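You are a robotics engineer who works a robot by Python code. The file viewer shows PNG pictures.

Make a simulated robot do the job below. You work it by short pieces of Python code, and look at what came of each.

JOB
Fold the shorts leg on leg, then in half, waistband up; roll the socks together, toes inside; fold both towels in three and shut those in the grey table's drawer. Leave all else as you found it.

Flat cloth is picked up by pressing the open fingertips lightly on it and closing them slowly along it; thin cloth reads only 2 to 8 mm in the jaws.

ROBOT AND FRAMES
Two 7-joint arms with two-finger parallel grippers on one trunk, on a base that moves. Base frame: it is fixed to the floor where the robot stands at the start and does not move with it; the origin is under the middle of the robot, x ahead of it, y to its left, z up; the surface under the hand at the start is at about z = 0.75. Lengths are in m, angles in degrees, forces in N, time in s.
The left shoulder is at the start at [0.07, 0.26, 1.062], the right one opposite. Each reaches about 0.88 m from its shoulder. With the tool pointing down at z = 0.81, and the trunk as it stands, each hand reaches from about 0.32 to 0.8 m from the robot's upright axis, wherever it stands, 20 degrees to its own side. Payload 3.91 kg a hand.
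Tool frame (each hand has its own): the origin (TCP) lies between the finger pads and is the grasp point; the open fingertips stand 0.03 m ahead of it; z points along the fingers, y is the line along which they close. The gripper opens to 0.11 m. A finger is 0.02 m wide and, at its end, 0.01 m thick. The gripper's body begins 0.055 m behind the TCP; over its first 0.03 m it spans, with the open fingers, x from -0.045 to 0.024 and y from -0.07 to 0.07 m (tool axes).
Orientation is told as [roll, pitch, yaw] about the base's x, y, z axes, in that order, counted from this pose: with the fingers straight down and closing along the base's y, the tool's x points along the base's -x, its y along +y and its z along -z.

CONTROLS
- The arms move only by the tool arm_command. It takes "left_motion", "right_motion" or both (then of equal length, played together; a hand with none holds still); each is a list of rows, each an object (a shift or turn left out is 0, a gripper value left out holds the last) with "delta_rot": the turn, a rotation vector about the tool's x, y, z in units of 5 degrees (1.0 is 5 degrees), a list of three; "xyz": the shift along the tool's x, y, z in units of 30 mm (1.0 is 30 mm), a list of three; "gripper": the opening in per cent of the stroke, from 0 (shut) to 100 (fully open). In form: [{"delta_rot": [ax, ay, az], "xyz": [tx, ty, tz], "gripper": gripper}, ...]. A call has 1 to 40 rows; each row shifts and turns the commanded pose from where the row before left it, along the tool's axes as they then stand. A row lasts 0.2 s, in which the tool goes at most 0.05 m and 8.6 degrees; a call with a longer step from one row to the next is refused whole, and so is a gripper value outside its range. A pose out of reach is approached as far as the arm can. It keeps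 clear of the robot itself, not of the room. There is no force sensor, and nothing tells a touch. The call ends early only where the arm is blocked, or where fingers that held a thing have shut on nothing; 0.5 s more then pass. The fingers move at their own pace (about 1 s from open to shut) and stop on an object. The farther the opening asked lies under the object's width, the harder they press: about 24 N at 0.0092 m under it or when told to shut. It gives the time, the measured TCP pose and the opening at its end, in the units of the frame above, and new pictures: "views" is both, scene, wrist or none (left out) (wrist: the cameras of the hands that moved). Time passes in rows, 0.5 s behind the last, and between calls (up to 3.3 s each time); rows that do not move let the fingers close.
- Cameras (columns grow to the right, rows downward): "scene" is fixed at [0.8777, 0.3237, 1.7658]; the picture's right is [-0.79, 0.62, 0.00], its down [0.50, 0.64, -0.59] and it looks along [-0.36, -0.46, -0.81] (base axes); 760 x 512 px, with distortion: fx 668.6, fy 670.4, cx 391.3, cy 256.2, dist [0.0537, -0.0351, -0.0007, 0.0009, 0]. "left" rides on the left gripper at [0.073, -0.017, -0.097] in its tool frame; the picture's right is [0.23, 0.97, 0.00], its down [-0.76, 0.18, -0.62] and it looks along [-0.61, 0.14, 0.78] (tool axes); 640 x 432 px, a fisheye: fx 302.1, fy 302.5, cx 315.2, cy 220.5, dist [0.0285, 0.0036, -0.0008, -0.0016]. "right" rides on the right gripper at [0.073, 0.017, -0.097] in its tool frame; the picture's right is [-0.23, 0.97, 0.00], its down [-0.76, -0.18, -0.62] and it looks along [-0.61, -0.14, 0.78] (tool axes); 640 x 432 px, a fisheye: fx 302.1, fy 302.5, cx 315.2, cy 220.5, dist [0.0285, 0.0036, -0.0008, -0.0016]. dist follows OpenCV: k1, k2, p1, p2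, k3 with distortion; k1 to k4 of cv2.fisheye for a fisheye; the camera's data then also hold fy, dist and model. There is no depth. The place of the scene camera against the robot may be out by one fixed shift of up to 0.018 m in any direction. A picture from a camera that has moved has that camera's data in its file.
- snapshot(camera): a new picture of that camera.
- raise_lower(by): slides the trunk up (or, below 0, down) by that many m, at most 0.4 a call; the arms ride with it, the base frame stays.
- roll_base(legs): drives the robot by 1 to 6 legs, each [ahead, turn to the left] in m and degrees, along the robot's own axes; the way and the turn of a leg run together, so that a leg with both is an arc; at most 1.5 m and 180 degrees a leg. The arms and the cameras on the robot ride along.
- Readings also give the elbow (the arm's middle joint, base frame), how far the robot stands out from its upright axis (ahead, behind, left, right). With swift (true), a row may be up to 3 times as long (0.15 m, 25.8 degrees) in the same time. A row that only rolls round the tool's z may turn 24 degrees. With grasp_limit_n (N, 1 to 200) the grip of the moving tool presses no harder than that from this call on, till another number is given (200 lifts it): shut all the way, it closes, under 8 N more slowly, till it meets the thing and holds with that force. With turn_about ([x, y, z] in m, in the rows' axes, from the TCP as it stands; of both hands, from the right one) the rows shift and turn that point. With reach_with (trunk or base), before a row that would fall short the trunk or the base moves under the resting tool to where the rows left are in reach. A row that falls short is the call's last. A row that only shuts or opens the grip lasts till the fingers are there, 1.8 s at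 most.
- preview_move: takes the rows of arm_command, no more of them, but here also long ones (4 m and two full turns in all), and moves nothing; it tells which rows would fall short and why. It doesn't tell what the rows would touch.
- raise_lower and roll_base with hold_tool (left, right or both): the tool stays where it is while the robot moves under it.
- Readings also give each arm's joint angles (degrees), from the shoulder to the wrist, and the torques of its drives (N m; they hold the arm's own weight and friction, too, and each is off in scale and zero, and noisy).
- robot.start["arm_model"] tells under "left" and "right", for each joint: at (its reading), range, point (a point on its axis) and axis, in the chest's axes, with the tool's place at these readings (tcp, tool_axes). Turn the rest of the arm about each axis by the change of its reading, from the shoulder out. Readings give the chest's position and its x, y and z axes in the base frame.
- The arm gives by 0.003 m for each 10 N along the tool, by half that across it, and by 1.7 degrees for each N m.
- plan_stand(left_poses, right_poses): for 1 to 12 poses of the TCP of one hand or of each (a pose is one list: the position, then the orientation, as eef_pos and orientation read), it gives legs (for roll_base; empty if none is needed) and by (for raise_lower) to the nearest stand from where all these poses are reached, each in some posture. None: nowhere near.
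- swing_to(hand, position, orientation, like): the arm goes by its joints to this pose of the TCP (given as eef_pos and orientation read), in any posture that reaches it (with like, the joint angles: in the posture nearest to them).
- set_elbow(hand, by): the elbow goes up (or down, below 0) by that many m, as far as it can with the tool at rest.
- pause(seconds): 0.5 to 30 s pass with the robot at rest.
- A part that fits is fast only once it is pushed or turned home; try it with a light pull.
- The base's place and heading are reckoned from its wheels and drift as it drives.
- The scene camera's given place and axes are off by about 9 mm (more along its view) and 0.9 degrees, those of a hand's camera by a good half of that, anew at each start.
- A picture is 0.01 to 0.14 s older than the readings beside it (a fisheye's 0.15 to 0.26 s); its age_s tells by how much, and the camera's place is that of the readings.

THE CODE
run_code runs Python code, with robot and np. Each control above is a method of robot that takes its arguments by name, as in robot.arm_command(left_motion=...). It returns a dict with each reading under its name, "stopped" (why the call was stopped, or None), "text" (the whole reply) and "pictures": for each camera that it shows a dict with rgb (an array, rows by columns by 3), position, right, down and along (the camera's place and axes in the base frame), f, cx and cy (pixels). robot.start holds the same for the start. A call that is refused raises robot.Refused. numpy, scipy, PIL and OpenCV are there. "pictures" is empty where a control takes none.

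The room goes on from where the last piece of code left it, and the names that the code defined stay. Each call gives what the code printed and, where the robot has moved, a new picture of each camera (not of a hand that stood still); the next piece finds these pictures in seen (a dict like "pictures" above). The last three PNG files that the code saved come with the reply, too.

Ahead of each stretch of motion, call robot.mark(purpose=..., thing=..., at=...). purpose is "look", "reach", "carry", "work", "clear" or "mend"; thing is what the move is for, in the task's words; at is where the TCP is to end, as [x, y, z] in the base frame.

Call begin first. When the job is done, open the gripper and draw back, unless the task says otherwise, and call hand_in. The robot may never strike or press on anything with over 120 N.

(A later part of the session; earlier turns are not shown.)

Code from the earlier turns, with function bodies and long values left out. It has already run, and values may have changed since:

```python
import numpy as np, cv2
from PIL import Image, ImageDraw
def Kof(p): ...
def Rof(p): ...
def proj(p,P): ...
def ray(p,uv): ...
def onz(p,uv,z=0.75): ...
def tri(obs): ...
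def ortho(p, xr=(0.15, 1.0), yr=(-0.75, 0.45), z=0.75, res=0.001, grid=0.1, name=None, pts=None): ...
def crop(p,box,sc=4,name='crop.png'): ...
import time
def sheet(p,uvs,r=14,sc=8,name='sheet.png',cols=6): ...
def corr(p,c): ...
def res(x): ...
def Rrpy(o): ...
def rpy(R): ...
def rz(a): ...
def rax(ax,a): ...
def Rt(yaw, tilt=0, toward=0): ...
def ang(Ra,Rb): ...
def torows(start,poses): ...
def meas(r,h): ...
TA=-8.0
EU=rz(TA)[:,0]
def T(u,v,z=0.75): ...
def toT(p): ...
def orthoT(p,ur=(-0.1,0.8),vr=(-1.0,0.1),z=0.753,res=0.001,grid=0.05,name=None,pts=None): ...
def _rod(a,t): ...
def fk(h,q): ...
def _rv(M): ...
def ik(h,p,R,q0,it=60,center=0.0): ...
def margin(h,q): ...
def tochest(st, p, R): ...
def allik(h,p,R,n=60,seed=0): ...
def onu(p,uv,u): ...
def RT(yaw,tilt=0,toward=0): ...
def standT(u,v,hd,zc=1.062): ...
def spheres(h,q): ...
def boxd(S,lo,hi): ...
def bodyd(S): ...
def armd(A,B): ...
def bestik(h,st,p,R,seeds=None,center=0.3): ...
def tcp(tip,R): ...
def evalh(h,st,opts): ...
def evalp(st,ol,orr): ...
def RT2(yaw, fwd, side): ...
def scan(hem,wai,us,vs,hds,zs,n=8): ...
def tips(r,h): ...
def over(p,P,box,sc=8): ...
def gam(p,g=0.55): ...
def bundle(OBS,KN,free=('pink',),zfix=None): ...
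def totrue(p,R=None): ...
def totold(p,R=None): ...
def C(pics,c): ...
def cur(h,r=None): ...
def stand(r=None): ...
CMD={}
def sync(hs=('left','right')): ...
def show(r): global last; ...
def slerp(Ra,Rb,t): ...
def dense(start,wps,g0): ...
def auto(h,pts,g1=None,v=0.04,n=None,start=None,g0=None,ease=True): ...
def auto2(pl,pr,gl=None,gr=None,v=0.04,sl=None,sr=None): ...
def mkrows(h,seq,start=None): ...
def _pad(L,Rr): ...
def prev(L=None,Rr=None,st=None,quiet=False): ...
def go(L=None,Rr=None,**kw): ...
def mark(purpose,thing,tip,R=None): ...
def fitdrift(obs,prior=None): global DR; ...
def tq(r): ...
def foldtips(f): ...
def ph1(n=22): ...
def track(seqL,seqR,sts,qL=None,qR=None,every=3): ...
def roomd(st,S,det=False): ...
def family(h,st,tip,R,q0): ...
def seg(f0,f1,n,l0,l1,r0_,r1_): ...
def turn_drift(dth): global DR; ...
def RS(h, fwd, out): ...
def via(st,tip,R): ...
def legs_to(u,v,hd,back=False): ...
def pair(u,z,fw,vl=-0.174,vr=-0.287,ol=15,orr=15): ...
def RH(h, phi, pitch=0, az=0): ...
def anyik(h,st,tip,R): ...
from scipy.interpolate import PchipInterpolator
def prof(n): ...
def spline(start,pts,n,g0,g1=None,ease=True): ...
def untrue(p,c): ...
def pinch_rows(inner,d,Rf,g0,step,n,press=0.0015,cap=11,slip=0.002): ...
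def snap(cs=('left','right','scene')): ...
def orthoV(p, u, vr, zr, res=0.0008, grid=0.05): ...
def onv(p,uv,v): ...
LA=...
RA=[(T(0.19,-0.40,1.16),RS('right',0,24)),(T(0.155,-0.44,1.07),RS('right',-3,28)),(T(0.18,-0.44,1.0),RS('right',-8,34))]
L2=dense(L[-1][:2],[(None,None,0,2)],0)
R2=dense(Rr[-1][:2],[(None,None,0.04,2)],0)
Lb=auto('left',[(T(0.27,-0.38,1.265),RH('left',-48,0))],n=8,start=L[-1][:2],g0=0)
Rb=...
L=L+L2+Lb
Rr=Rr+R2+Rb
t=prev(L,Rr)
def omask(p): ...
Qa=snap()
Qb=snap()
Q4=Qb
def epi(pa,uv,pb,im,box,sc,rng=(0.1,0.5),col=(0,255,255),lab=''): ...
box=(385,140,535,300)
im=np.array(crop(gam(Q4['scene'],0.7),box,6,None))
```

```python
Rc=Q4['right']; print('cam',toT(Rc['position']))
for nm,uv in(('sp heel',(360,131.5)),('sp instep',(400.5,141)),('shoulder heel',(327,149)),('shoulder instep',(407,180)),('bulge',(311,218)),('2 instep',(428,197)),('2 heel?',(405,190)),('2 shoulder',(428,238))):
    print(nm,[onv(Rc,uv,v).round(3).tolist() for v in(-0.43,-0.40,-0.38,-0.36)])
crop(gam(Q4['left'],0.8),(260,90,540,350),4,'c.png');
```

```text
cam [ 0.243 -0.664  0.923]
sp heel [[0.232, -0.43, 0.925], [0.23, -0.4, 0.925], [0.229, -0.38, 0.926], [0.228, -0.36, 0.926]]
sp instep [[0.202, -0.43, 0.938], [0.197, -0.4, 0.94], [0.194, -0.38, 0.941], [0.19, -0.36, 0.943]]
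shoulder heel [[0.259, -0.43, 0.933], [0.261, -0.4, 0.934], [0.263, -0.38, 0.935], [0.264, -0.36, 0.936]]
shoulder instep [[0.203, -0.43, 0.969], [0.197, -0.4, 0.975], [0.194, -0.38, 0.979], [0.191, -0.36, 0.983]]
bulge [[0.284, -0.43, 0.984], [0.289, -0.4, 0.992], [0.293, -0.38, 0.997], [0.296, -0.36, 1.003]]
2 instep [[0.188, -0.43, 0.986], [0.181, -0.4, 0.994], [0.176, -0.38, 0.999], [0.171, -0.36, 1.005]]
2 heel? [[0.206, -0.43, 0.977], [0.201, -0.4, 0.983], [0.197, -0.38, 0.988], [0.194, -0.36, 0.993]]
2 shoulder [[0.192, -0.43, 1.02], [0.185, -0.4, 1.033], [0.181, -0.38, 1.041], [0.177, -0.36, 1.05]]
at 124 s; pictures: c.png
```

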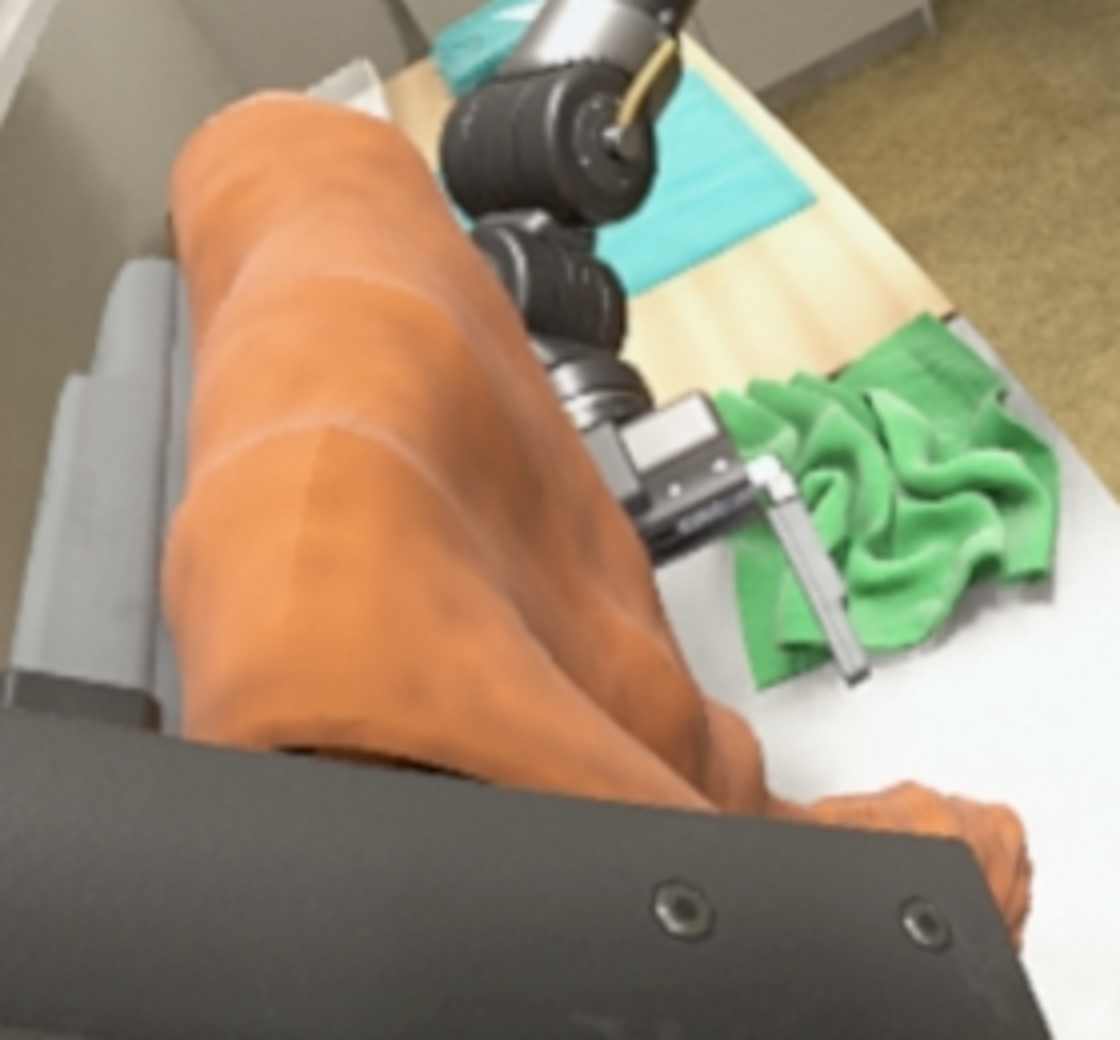

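```python
L,Rr=auto2([(T(0.30,-0.385,1.27),RH('left',-88,20,25))],[(T(0.20,-0.51,0.975),RH('right',180,20,25))],v=0.03)
n=12; L=auto('left',[(T(0.30,-0.385,1.27),RH('left',-88,20,25))],n=n); Rr=auto('right',[(T(0.20,-0.51,0.975),RH('right',180,20,25))],n=n)
t=prev(L,Rr); track(L,Rr,[stand()]*len(L),every=6)
if 'short' not in t:
    mark('reach','socks',*Rr[-1][:2]); r=go(L,Rr)
```

```text
preview: every row is in reach
0 hd 5 e 0.000 0.000 [ 103.   24.  -81.  106.   -8.   13. -124.] [ 82.  80. -95. 115. -26.  41.  59.] arms 0.324 body 0.113 0.203 room 0.189 0.169
6 hd 5 e 0.000 0.000 [ 117.   22.  -86.  106.  -19.    6. -133.] [ 60.  90. -75. 132. -16.  23.  69.] arms 0.313 body 0.104 0.208 room 0.181 0.199
11 hd 5 e 0.000 0.000 [ 125.   19.  -88.  106.  -30.   -1. -139.] [ 49.  97. -70. 143.  -7.   8.  72.] arms 0.306 body 0.092 0.180 room 0.175 0.212
t 126.8 stopped None | standT [-0.204 -0.291  1.131] 5.4
  left tip [ 0.301 -0.386  1.269] err [ 1.3 -0.8 -0.8] 0.3 rpyT [-70.   2.  26.] gap 0.0044 q [127, 19, -91, 107, -27, 0, -139]
  right tip [ 0.202 -0.512  0.975] err [ 1.9 -2.1 -0.4] 0.2 rpyT [  1. -70.  64.] gap 0.1096 q [59, 96, -78, 144, -8, 7, 73]
at 127 s; pictures: scene, right, left
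```

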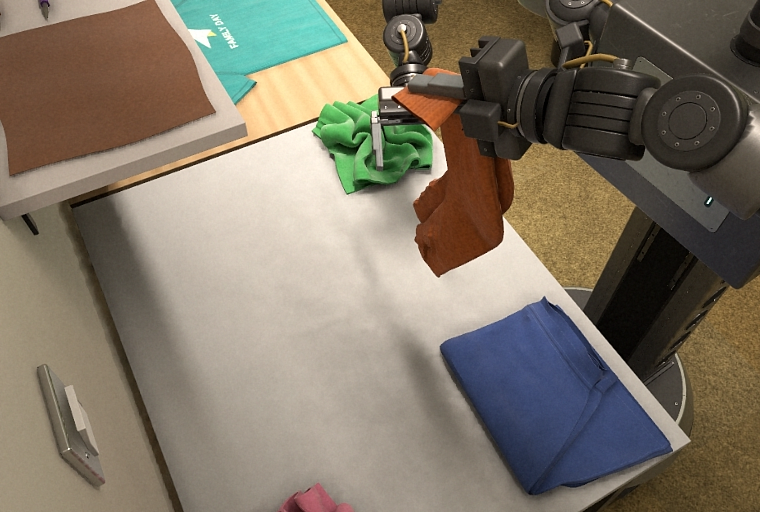

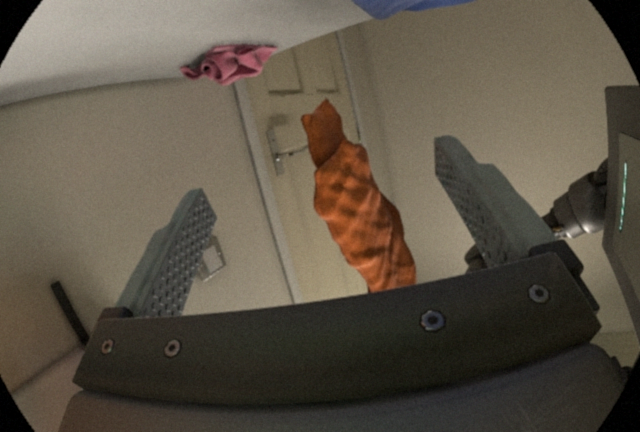

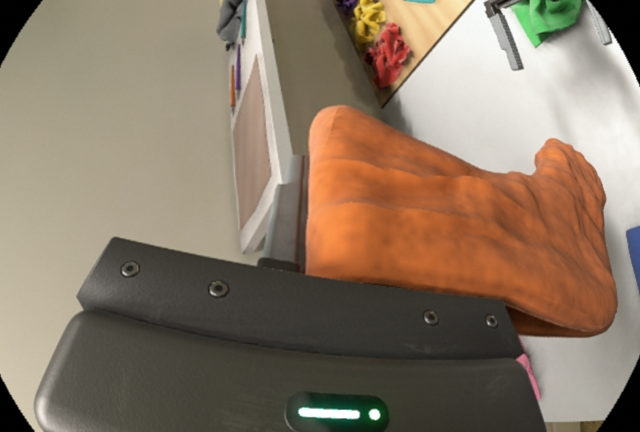

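```python
Q5=snap()
crop(gam(Q5['right'],0.55),(270,85,440,305),4.5,'a.png'); crop(gam(Q5['left'],0.8),(290,90,640,350),3.5,'c.png')
box=(385,50,535,300); im=np.array(crop(gam(Q5['scene'],0.7),box,4.5,None))
for uv,col in(((326,98),(0,255,255)),((301,119),(255,0,255)),((345,139),(0,0,255)),((361,144),(255,255,0)),((315,174),(0,255,0))): epi(Q5['right'],uv,Q5['scene'],im,box,4.5,(0.2,0.42),col)
Image.fromarray(im).save('b.png')
X,e=tri([(Q5['left'],(245,254)),(Q5['scene'],(247,122))]); print('shelf top corner',toT(X),e)
```

```text
shelf top corner [ 0.479 -0.407  1.276] [[-8.0, -6.6], [3.5, 10.3]]
at 127 s; pictures: a.png, c.png, b.png
```

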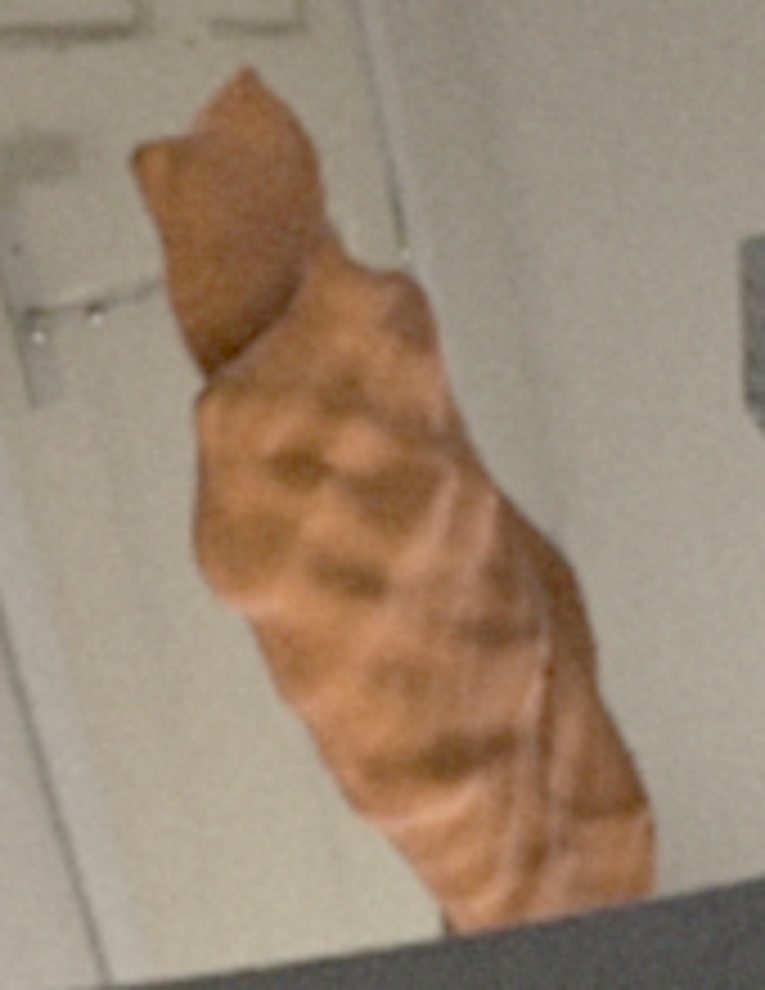

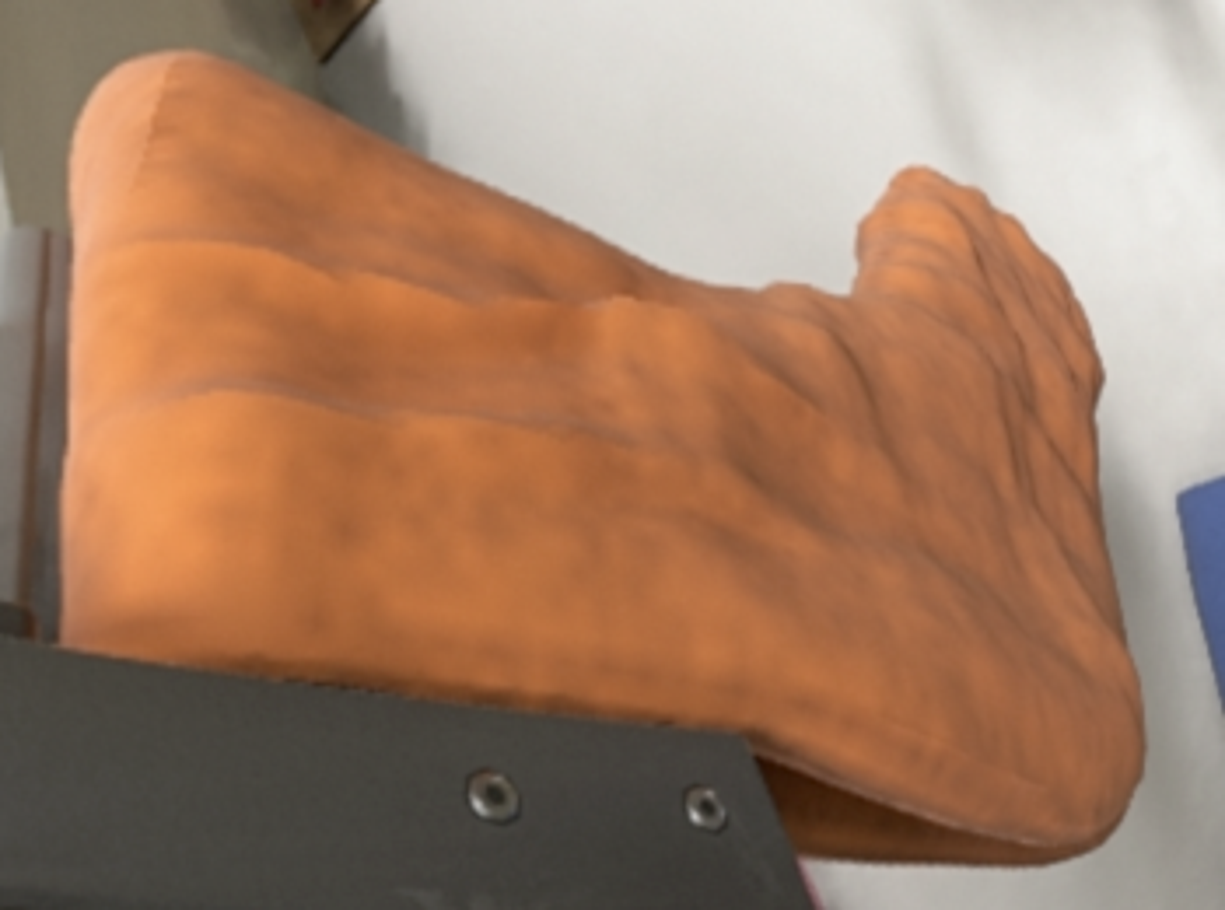

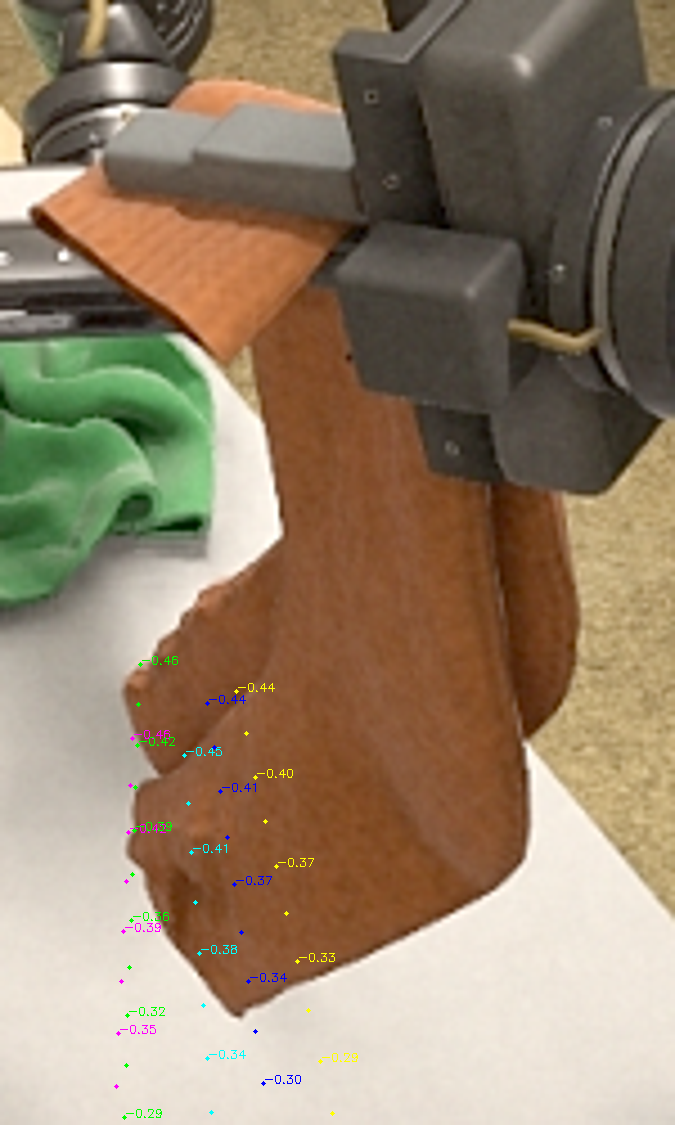

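```python
Rc=Q5['right']; print('cam',toT(Rc['position']))
for nm,uv in(('A low spike',(324.5,100)),('A left spike',(299.5,120)),('B spike1',(343,135)),('B spike2',(360,145)),('B shoulder',(314,173)),('B bulge',(314,207)),('right edge',(396,210))):
    print(nm,[onv(Rc,uv,v).round(3).tolist() for v in(-0.47,-0.45,-0.43,-0.41,-0.39)])
Q6=snap(); 
Image.fromarray(np.hstack([np.array(crop(gam(q['right'],0.55),(270,85,440,305),3.5,None)) for q in(Q5,Q6)])).save('a.png')
box=(480,110,640,290); im=np.array(crop(gam(Q5['left'],0.8),box,5,None))
for uv,col in(((324.5,100),(0,255,255)),((299.5,120),(255,0,255)),((343,135),(0,0,255)),((360,145),(255,255,0)),((314,173),(0,255,0)),((396,210),(0,0,0))): epi(Q5['right'],uv,Q5['left'],im,box,5,(0.14,0.36),col)
Image.fromarray(im).save('b.png')
```

```text
cam [ 0.13  -0.625  0.952]
A low spike [[0.21, -0.47, 0.939], [0.221, -0.45, 0.937], [0.231, -0.43, 0.935], [0.241, -0.41, 0.934], [0.252, -0.39, 0.932]]
A left spike [[0.23, -0.47, 0.946], [0.243, -0.45, 0.946], [0.255, -0.43, 0.945], [0.268, -0.41, 0.944], [0.281, -0.39, 0.943]]
B spike1 [[0.204, -0.47, 0.96], [0.213, -0.45, 0.962], [0.223, -0.43, 0.963], [0.233, -0.41, 0.964], [0.242, -0.39, 0.965]]
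B spike2 [[0.195, -0.47, 0.968], [0.204, -0.45, 0.97], [0.212, -0.43, 0.972], [0.22, -0.41, 0.974], [0.229, -0.39, 0.975]]
B shoulder [[0.228, -0.47, 0.98], [0.241, -0.45, 0.983], [0.254, -0.43, 0.987], [0.267, -0.41, 0.99], [0.279, -0.39, 0.994]]
B bulge [[0.234, -0.47, 1.002], [0.248, -0.45, 1.008], [0.261, -0.43, 1.014], [0.275, -0.41, 1.021], [0.288, -0.39, 1.027]]
right edge [[0.181, -0.47, 1.006], [0.188, -0.45, 1.013], [0.194, -0.43, 1.02], [0.201, -0.41, 1.027], [0.207, -0.39, 1.034]]
at 127 s; pictures: a.png, b.png
```

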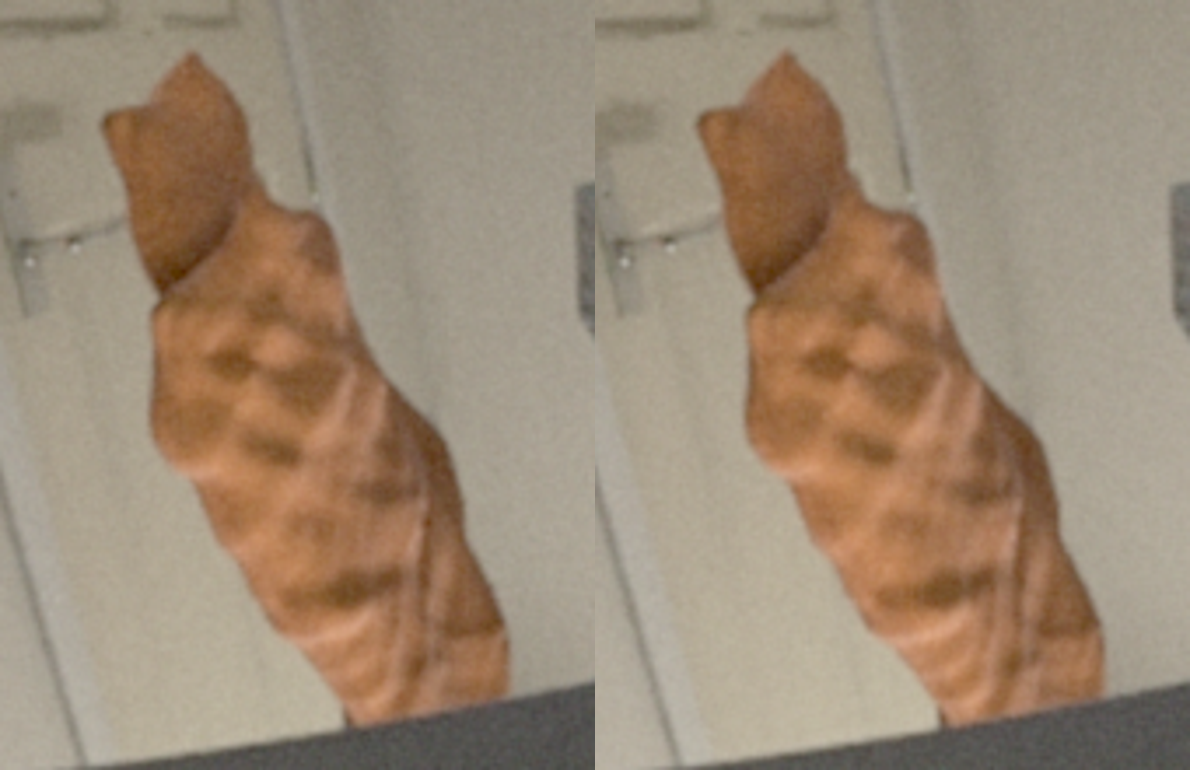

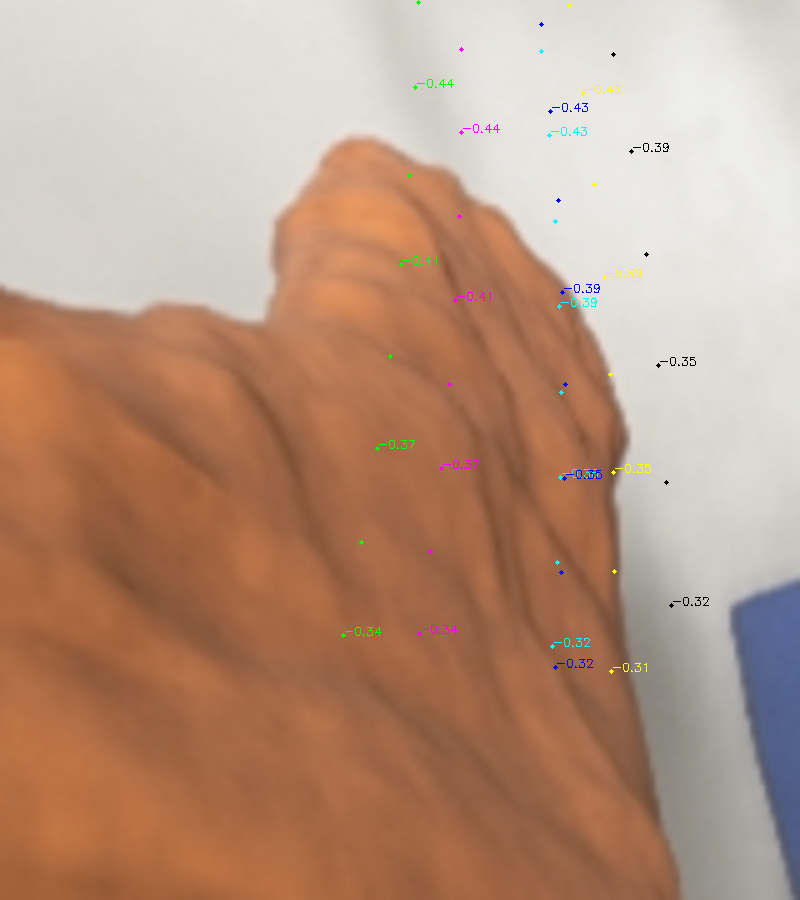

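```python
RK=RH('right',180,23,-3); tipk=T(0.25,-0.374,0.990)
Rr=auto('right',[(tipk-0.085*RK[:,2]-0.005*EU,RK),(tipk,RK)],0.11,v=0.03)
t=prev(None,Rr)
if 'short' not in t:
    mark('reach','socks',tipk,RK); r=go(None,Rr); Q7=snap()
    crop(gam(Q7['right'],0.55),(170,60,520,330),3,'a.png'); crop(gam(Q7['scene'],0.7),(350,120,535,300),5,'b.png'); crop(gam(Q7['left'],0.8),(460,40,640,300),4,'c.png')
```

```text
preview: every row is in reach
t 129.4 stopped None | standT [-0.204 -0.291  1.131] 5.4
  left tip [ 0.301 -0.386  1.269] err [ 1.5 -0.8 -0.6] 0.2 rpyT [-70.   2.  26.] gap 0.0044 q [127, 19, -91, 107, -27, 0, -139]
  right tip [ 0.251 -0.374  0.99 ] err [ 0.6 -0.5  0.4] 0.2 rpyT [ -0. -67.  93.] gap 0.1096 q [70, 60, -67, 125, -37, 20, 76]
at 129 s; pictures: scene, right, a.png, b.png, c.png
```

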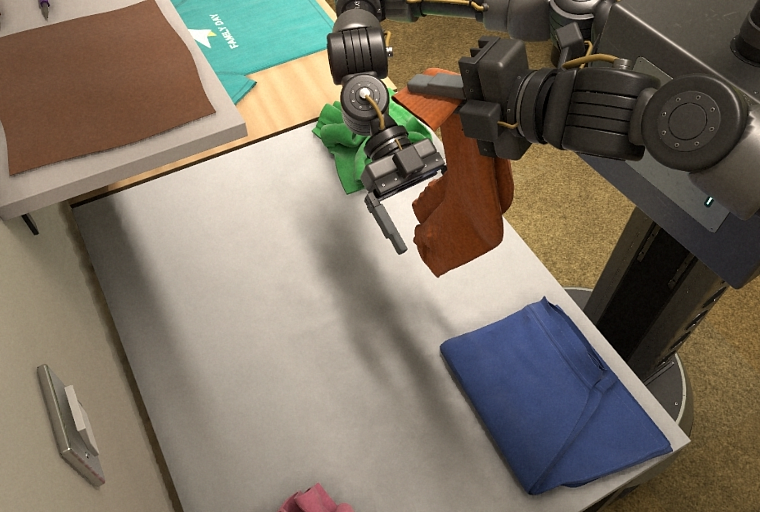

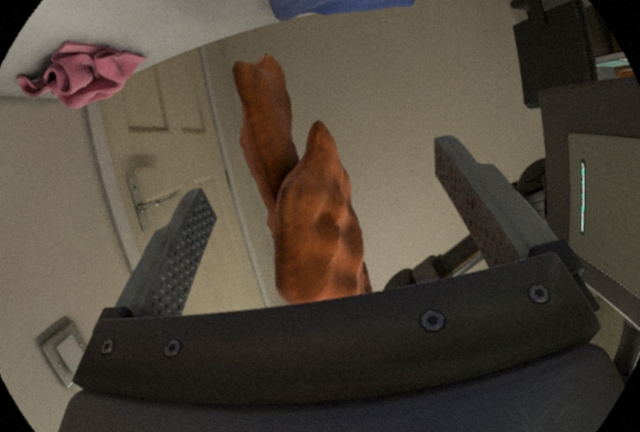

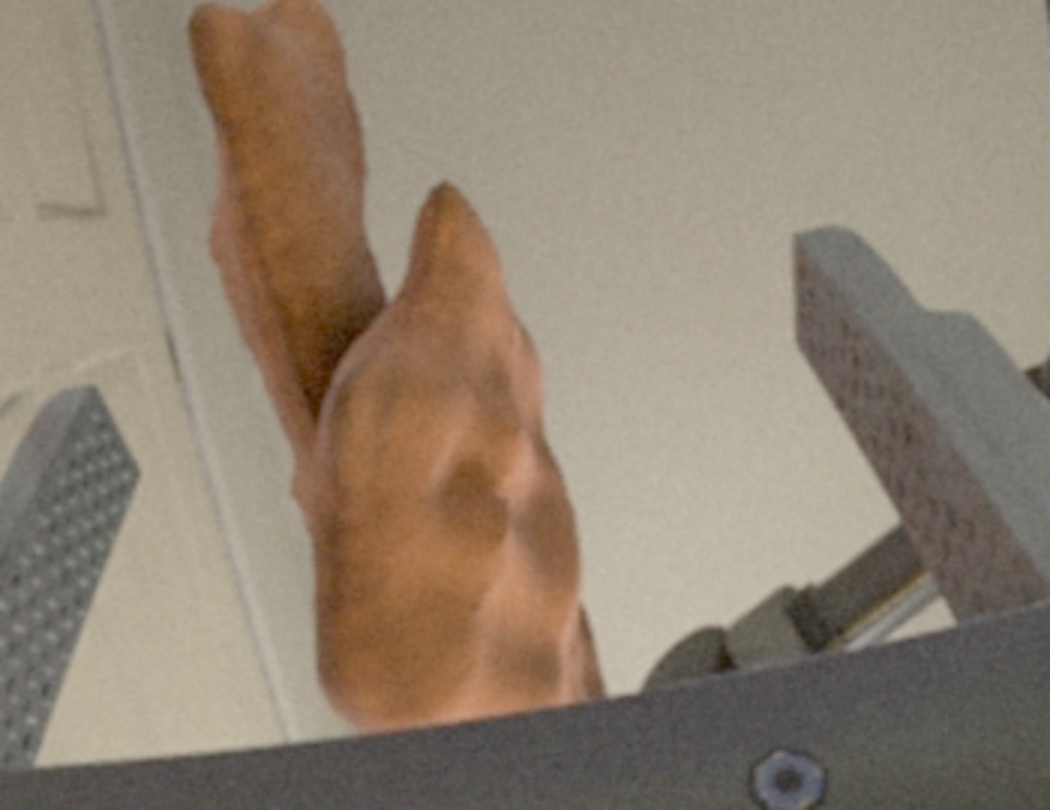

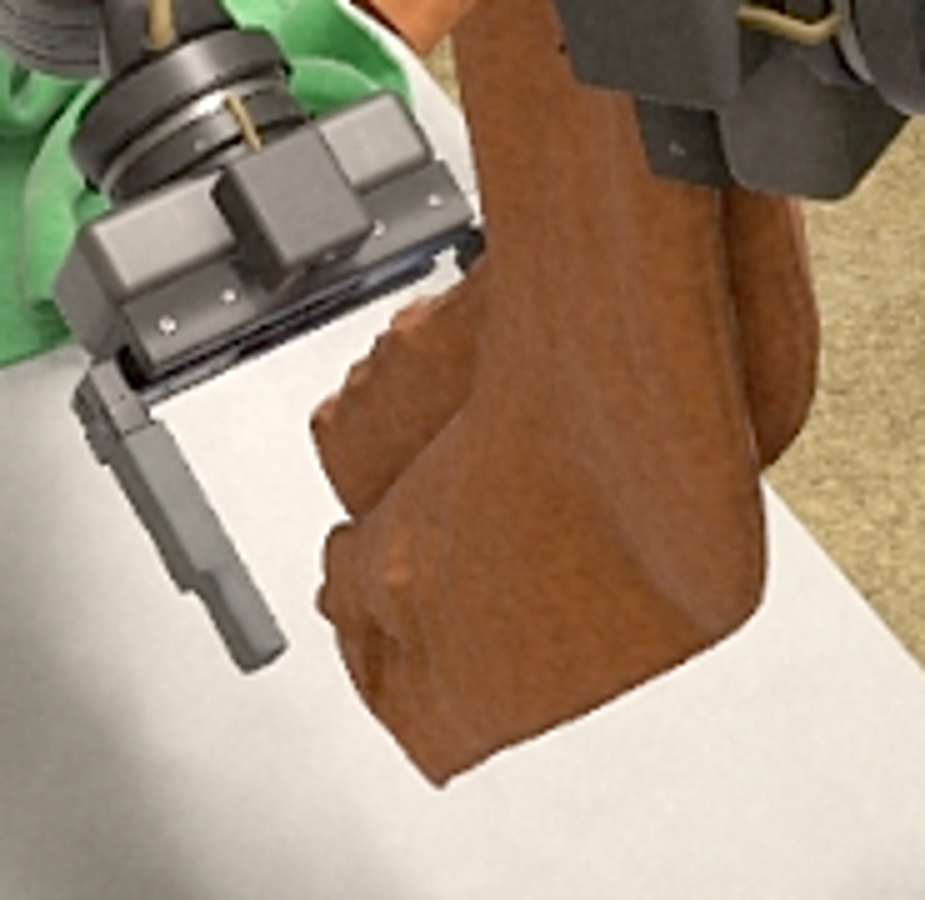

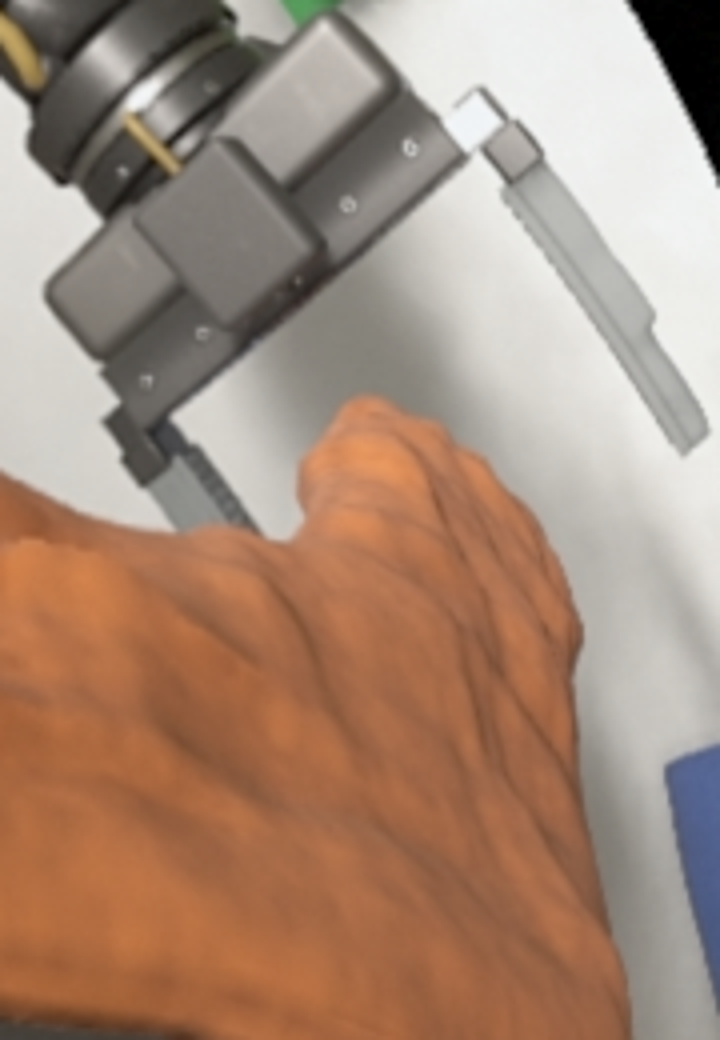

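```python
pk_,Rk_=cur('right')
for nm,a,b in(('A instep spike',(299.5,120),(235,65)),('A heel spike',(324.5,100),(267,54)),('B low spike',(343,135),(318,121)),('B ?',(314,173),(281,188)),('B ?2',(360,145),(347,175)),('B bulge',(314,207),(277,290)),('B sp2 alt',(360,145),(333,140))):
    X,e=tri([(Q5['right'],a),(Q7['right'],b)]); print(nm,toT(X).round(3),'tool (down, y, along from tip)',(Rk_.T@(X-pk_)).round(3),e)
for nm,a,b in(('A scene low',(267,54),(438,277)),('A instep',(235,65),(413.5,240)),('A instep2',(235,65),(416,226)),('B',(277,290),(412,205)),('B2',(281,188),(412,205))):
    X,e=tri([(Q7['right'],a),(Q7['scene'],b)]); print(nm,toT(X).round(3),(Rk_.T@(X-pk_)).round(3),e)
```

```text
A instep spike [ 0.265 -0.416  0.945] tool (down, y, along from tip) [ 0.058 -0.012 -0.02 ] [[0.3, 0.3], [-0.7, -0.7]]
A heel spike [ 0.259 -0.375  0.931] tool (down, y, along from tip) [ 0.055 -0.009  0.022] [[0.2, 0.2], [-0.3, -0.4]]
B low spike [ 0.244 -0.385  0.966] tool (down, y, along from tip) [0.027 0.007 0.   ] [[0.5, 1.0], [-1.1, -2.2]]
B ? [ 0.257 -0.425  0.987] tool (down, y, along from tip) [ 0.024 -0.003 -0.046] [[-0.4, -1.3], [1.5, 3.7]]
B ?2 [ 0.236 -0.374  0.985] tool (down, y, along from tip) [0.005 0.014 0.003] [[0.9, 8.3], [-2.5, -16.8]]
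B bulge [ 0.267 -0.422  1.017] tool (down, y, along from tip) [-0.005 -0.014 -0.055] [[-0.3, 0.6], [0.6, -1.7]]
B sp2 alt [ 0.239 -0.366  0.977] tool (down, y, along from tip) [0.009 0.011 0.014] [[-0.5, -1.1], [1.1, 2.2]]
A scene low [ 0.26  -0.349  0.923] [ 0.052 -0.011  0.049] [[5.6, 0.4], [-1.8, 0.7]]
A instep [ 0.264 -0.413  0.944] [ 0.058 -0.011 -0.018] [[2.4, 0.1], [-0.5, 0.1]]
A instep2 [ 0.255 -0.431  0.952] [ 0.058 -0.001 -0.037] [[20.9, 0.1], [-3.4, 0.9]]
B [ 0.266 -0.423  1.018] [-0.006 -0.012 -0.056] [[4.3, 0.5], [-0.8, 0.4]]
B2 [ 0.251 -0.446  0.984] [ 0.034  0.004 -0.063] [[10.0, 1.1], [-1.2, 0.6]]
at 129 s; pictures: none, as the robot has not moved
```

```python
tipk=pk_+Rk_@np.array([0.002,-0.003,0.007])
r=go(None,dense(CMD['right'],[(tipk,RK,0.09,1),(None,None,0.0,6),(None,None,0,1)],0.11)); Q8=snap()
crop(gam(Q8['right'],0.55),(170,40,520,330),3,'a.png'); crop(gam(Q8['scene'],0.7),(350,120,535,300),5,'b.png'); crop(gam(Q8['left'],0.8),(460,40,640,300),4,'c.png');
```

```text
t 132.4 stopped None | standT [-0.204 -0.291  1.131] 5.4
  left tip [ 0.301 -0.386  1.269] err [ 1.5 -0.7 -0.7] 0.2 rpyT [-70.   2.  26.] gap 0.0044 q [127, 19, -91, 107, -27, 0, -139]
  right tip [ 0.254 -0.369  0.986] err [ 0.4 -0.4  0.2] 0.1 rpyT [ -0. -67.  93.] gap 0.0042 q [70, 59, -67, 125, -37, 20, 75]
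at 132 s; pictures: scene, right, a.png, b.png, c.png
```

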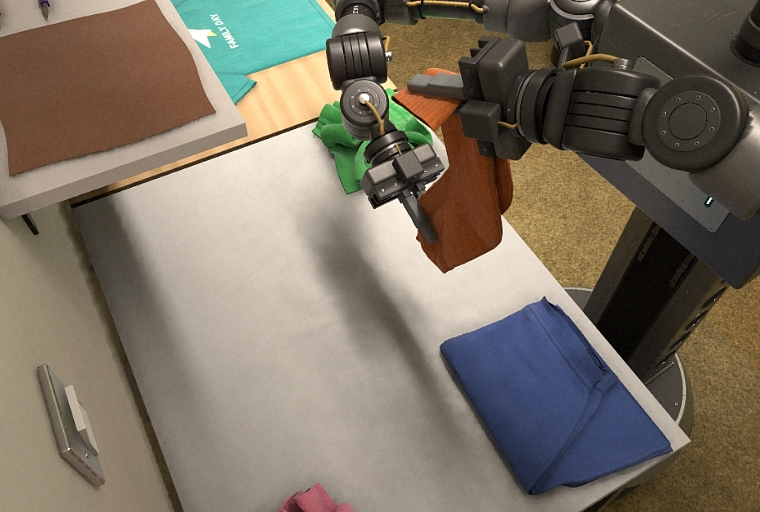

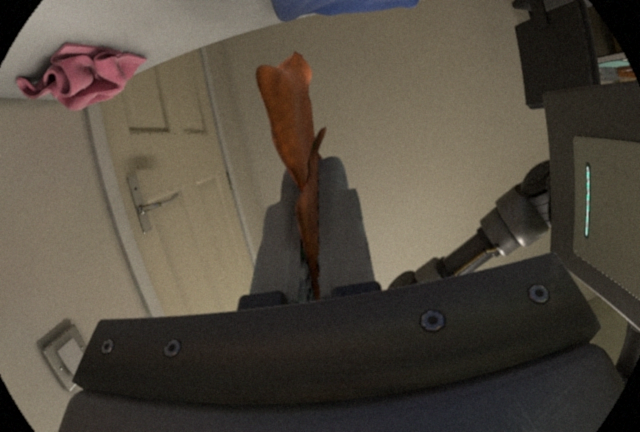

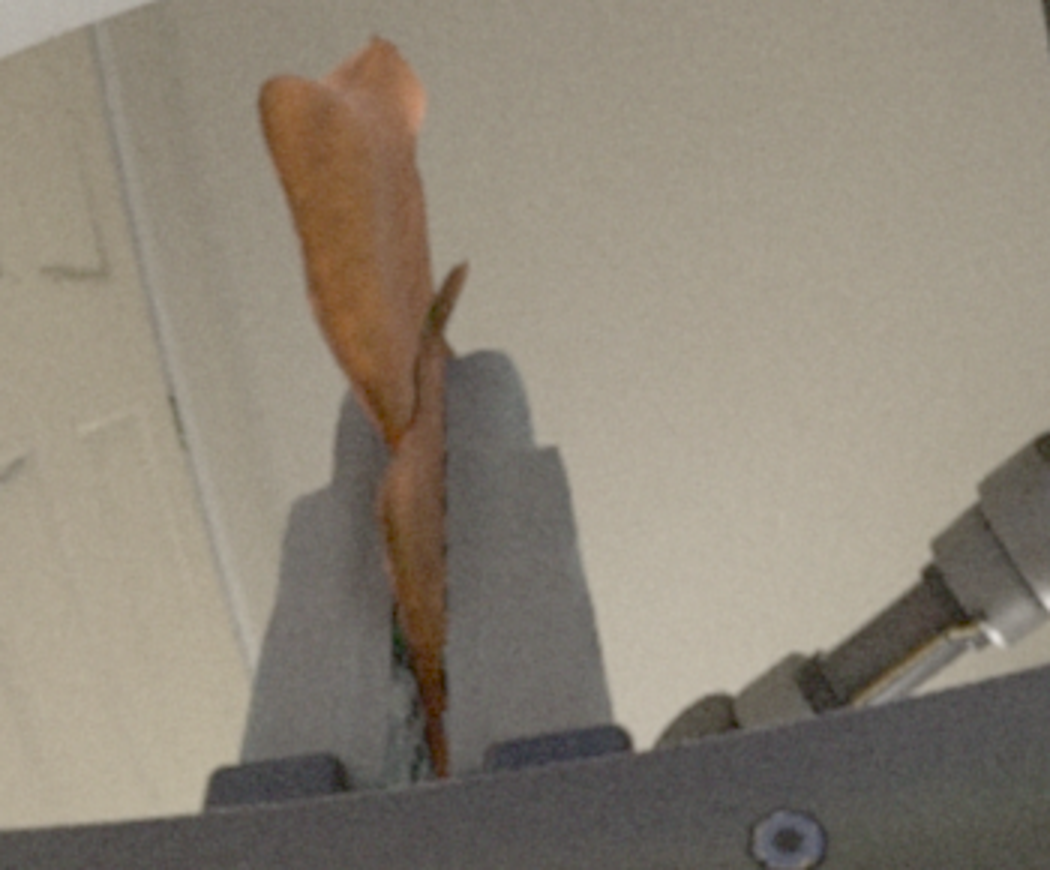

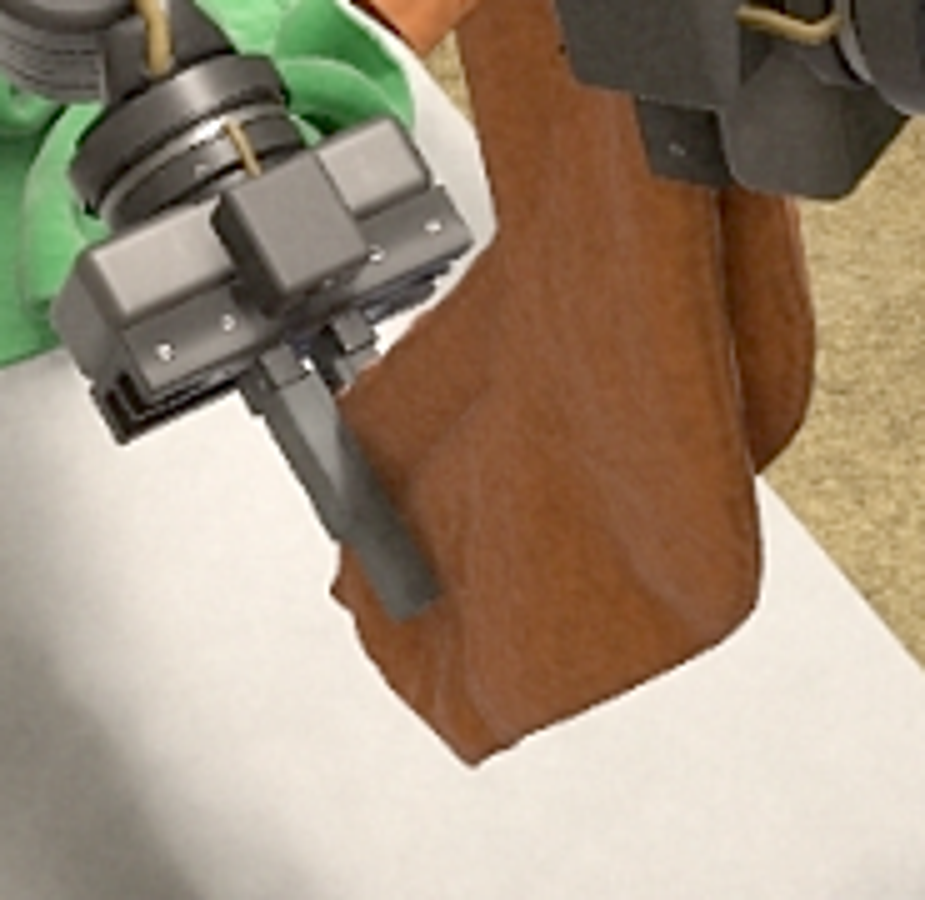

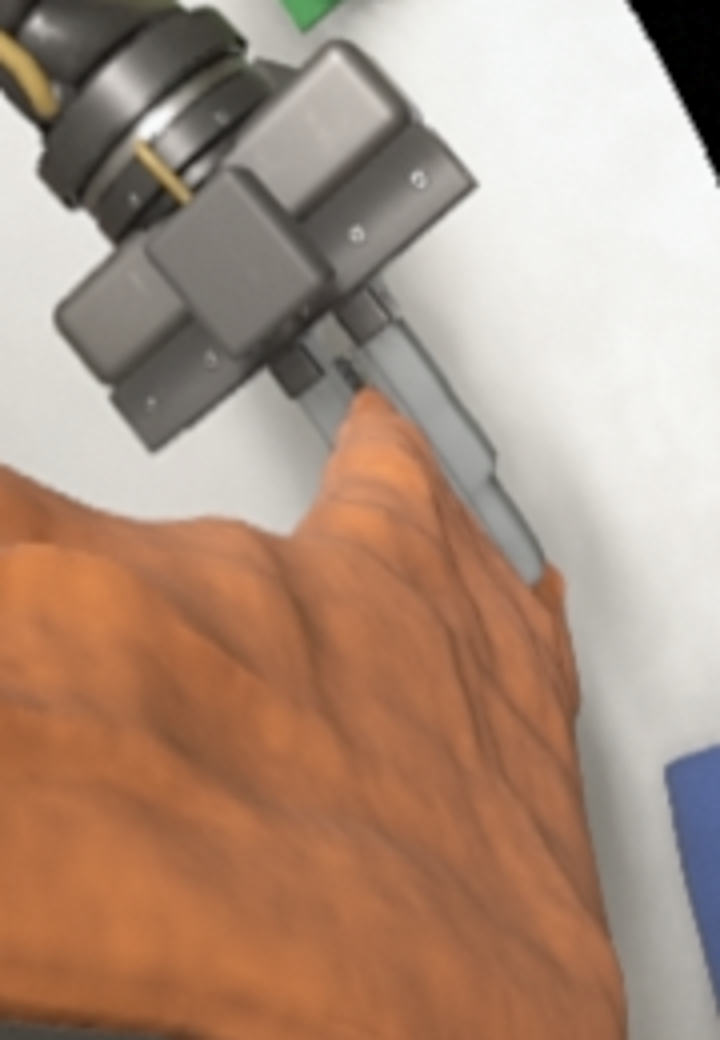

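```python
def e2(a): a=np.radians(a); return np.array([np.sin(a),np.cos(a)])   # (u,z)
def wrap(th,r0=0.0215,k=0.007):
    t=max(0,th-90); r=r0+k*t/360
    return 0.008*min(1,th/90)+np.radians(t)*(r0+r)/2, r*min(1,0.15+th/110)
def wind(psi,phi,phic,K,pitch,beta,slack,lp=0,laz=0,kaz=0):
    th=psi+(180-phi); s,r=wrap(th); b=abs(psi-180-phic)
    free=0.296-s-slack-0.009*min(1,b/90)+0.01
    leg=min(0.137,free); rad=free-leg+leg*np.cos(np.radians(beta)); dl=-0.05-leg*np.sin(np.radians(beta))
    q=r*e2(psi-90)+rad*e2(psi)
    M=rz(TA)@rax([0,0,-1],kaz)@rax([-1,0,0],pitch)
    return (T(*K)+M@np.array([q[0],dl,q[1]]),RH('left',phic,lp,laz),0.0),(T(*K),RH('right',phi,pitch,kaz),0.0),(th,s,free)
keys=np.array([
 # psi phi phic  Ku    Kv     Kz    pitch beta slack lp laz kaz
 [10,180,-88, 0.254,-0.369,0.986, 23,34,0.012,20,25,-3],
 [50,172,-62, 0.22,-0.33,1.02,   15,33,0.012,12,18,0],
 [95,155,-35, 0.215,-0.29,1.07,    8,32,0.015,3,10,0],
 [140,110,-10, 0.235,-0.27,1.11,   3,30,0.02,-5,5,0],
 [170,40,10,  0.255,-0.26,1.10,    0,24,0.022,-8,0,0],
 [185,-15,22,  0.265,-0.255,1.08,   0,14,0.022,-8,0,0],
 [200,-55,35, 0.275,-0.25,1.06,    0,5,0.02,-6,0,0]])
def windseq(keys,vmax=0.04):
    d=np.r_[0,np.cumsum(np.maximum(np.maximum(np.abs(np.diff(keys[:,1])),np.abs(np.diff(keys[:,2]))),np.abs(np.diff(keys[:,0]))*0.9))]
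    f=PchipInterpolator(d/d[-1],keys)
    for n in range(4,90):
        o=[wind(k[0],k[1],k[2],k[3:6],*k[6:]) for k in f(np.clip(prof(n),0,1))]
        k=keys[0]; o0=wind(k[0],k[1],k[2],k[3:6],*k[6:])
        off=CMD['left'][0]-o0[0][0]
        L=[(a[0][0]+off*max(0,1-(i+1)/(0.4*n)),a[0][1],0.0) for i,a in enumerate(o)]; Rr=[a[1] for a in o]
        ok=True
        for h,sq in(('left',L),('right',Rr)):
            s=[CMD[h]]+sq
            ok&=all(np.linalg.norm(tcp(*s[i+1][:2])-tcp(*s[i][:2]))<=vmax and ang(s[i][1],s[i+1][1])<=8.5 for i in range(n))
        if ok: print('n',n,'start offset',off.round(3),'end th,s,free',np.round(o[-1][2],3)); return L,Rr
L,Rr=windseq(keys)
t=prev(L[:40],Rr[:40]); track(L,Rr,[stand()]*len(L),every=3)
print([toT(a[0]).round(2).tolist() for a in L[::3]])
```

```text
n 40 start offset [ 0.005 -0.003 -0.003] end th,s,free [435.      0.158   0.127]
preview: every row is in reach
0 hd 5 e 0.000 0.000 [ 125.   19.  -90.  105.  -27.   -0. -139.] [ 69.  60. -66. 125. -36.  20.  75.] arms 0.197 body 0.092 0.179 room 0.166 0.140
3 hd 5 e 0.000 0.000 [ 116.   16.  -93.   92.  -17.    6. -136.] [ 65.  59. -62. 132. -32.  12.  75.] arms 0.171 body 0.090 0.178 room 0.106 0.159
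6 hd 5 e 0.000 0.000 [ 106.   11.  -97.   78.   -5.   16. -131.] [ 64.  56. -60. 134. -29.   8.  72.] arms 0.133 body 0.085 0.173 room 0.069 0.165
9 hd 5 e 0.000 0.000 [  94.    8.  -98.   68.    4.   25. -125.] [ 64.  52. -58. 135. -28.   6.  65.] arms 0.119 body 0.082 0.167 room 0.069 0.170
12 hd 5 e 0.000 0.000 [  83.    9.  -97.   68.    8.   28. -120.] [ 65.  49. -56. 134. -28.   4.  51.] arms 0.109 body 0.083 0.162 room 0.115 0.175
15 hd 5 e 0.000 0.000 [  74.   13.  -94.   75.    9.   28. -116.] [ 66.  47. -54. 131. -28.   5.  27.] arms 0.088 body 0.088 0.158 room 0.137 0.140
18 hd 5 e 0.000 0.000 [  68.   16.  -92.   80.    8.   29. -113.] [ 65.  46. -54. 130. -27.   6.   3.] arms 0.093 body 0.092 0.155 room 0.104 0.122
21 hd 5 e 0.000 0.000 [  65.   18.  -90.   84.    5.   30. -111.] [ 63.  45. -53. 128. -26.   6. -22.] arms 0.092 body 0.096 0.154 room 0.085 0.117
24 hd 5 e 0.000 0.000 [  62.   20.  -87.   88.    2.   31. -108.] [ 62.  44. -53. 127. -26.   7. -46.] arms 0.080 body 0.099 0.152 room 0.077 0.124
27 hd 5 e 0.000 0.000 [  59.   22.  -84.   92.   -1.   30. -105.] [ 61.  43. -53. 126. -26.   7. -69.] arms 0.080 body 0.103 0.151 room 0.074 0.139
30 hd 5 e 0.000 0.000 [  57.   25.  -82.   95.   -4.   29. -103.] [ 61.  43. -54. 125. -25.   8. -93.] arms 0.081 body 0.107 0.150 room 0.072 0.141
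33 hd 5 e 0.000 0.000 [ 55.  27. -79.  97.  -7.  28. -99.] [  60.   43.  -56.  123.  -24.    8. -117.] arms 0.080 body 0.111 0.150 room 0.070 0.140
36 hd 5 e 0.000 0.000 [ 53.  29. -75. 101. -10.  27. -94.] [  62.   44.  -61.  122.  -20.    9. -140.] arms 0.070 body 0.117 0.151 room 0.073 0.138
39 hd 5 e 0.000 0.000 [ 51.  31. -72. 103. -14.  26. -89.] [  67.   45.  -71.  121.  -13.   10. -158.] arms 0.063 body 0.121 0.153 room 0.079 0.138
[[0.31, -0.39, 1.27], [0.38, -0.4, 1.25], [0.44, -0.41, 1.19], [0.47, -0.41, 1.12], [0.45, -0.41, 1.04], [0.4, -0.4, 0.98], [0.37, -0.39, 0.96], [0.34, -0.38, 0.94], [0.32, -0.37, 0.94], [0.3, -0.36, 0.93], [0.29, -0.35, 0.93], [0.28, -0.34, 0.93], [0.27, -0.32, 0.93], [0.26, -0.31, 0.93]]
at 132 s; pictures: scene
```

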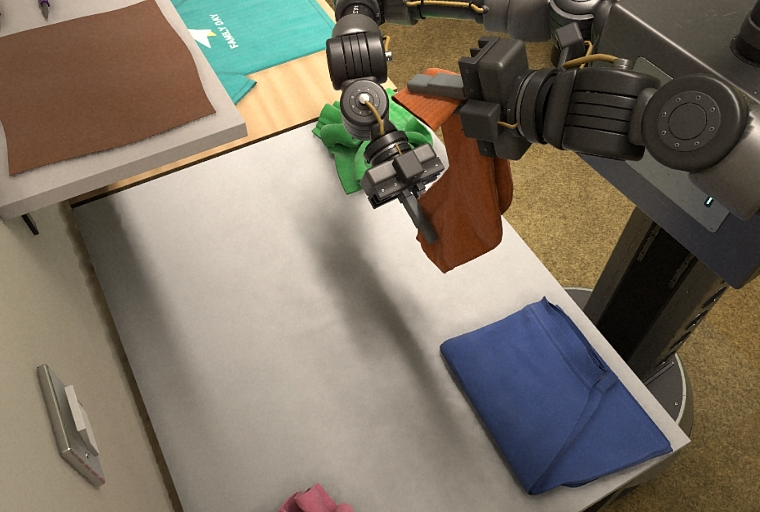

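```python
crop(gam(Q5['left'],0.8),(215,30,320,270),4,'a.png')
for nm,a,b in(('wall bottom',(252,252),(4,220)),('cloth wall-left',(241,231),(10,175)),('cloth front-left',(273,197),(215,112)),('cloth front-right',(256,54),(153,0))):
    X,e=tri([(Q5['left'],a),(Q5['scene'],b)]); print(nm,toT(X).round(3),e)
```

```text
wall bottom [ 0.734 -0.48   1.2  ] [[-0.9, -0.8], [0.8, 2.0]]
cloth wall-left [ 0.712 -0.515  1.222] [[-1.0, -0.9], [0.8, 2.3]]
cloth front-left [ 0.494 -0.481  1.232] [[-7.7, -6.3], [3.3, 10.7]]
cloth front-right [ 0.486 -0.738  1.225] [[-0.3, -0.4], [-0.2, 0.7]]
at 132 s; pictures: a.png
```

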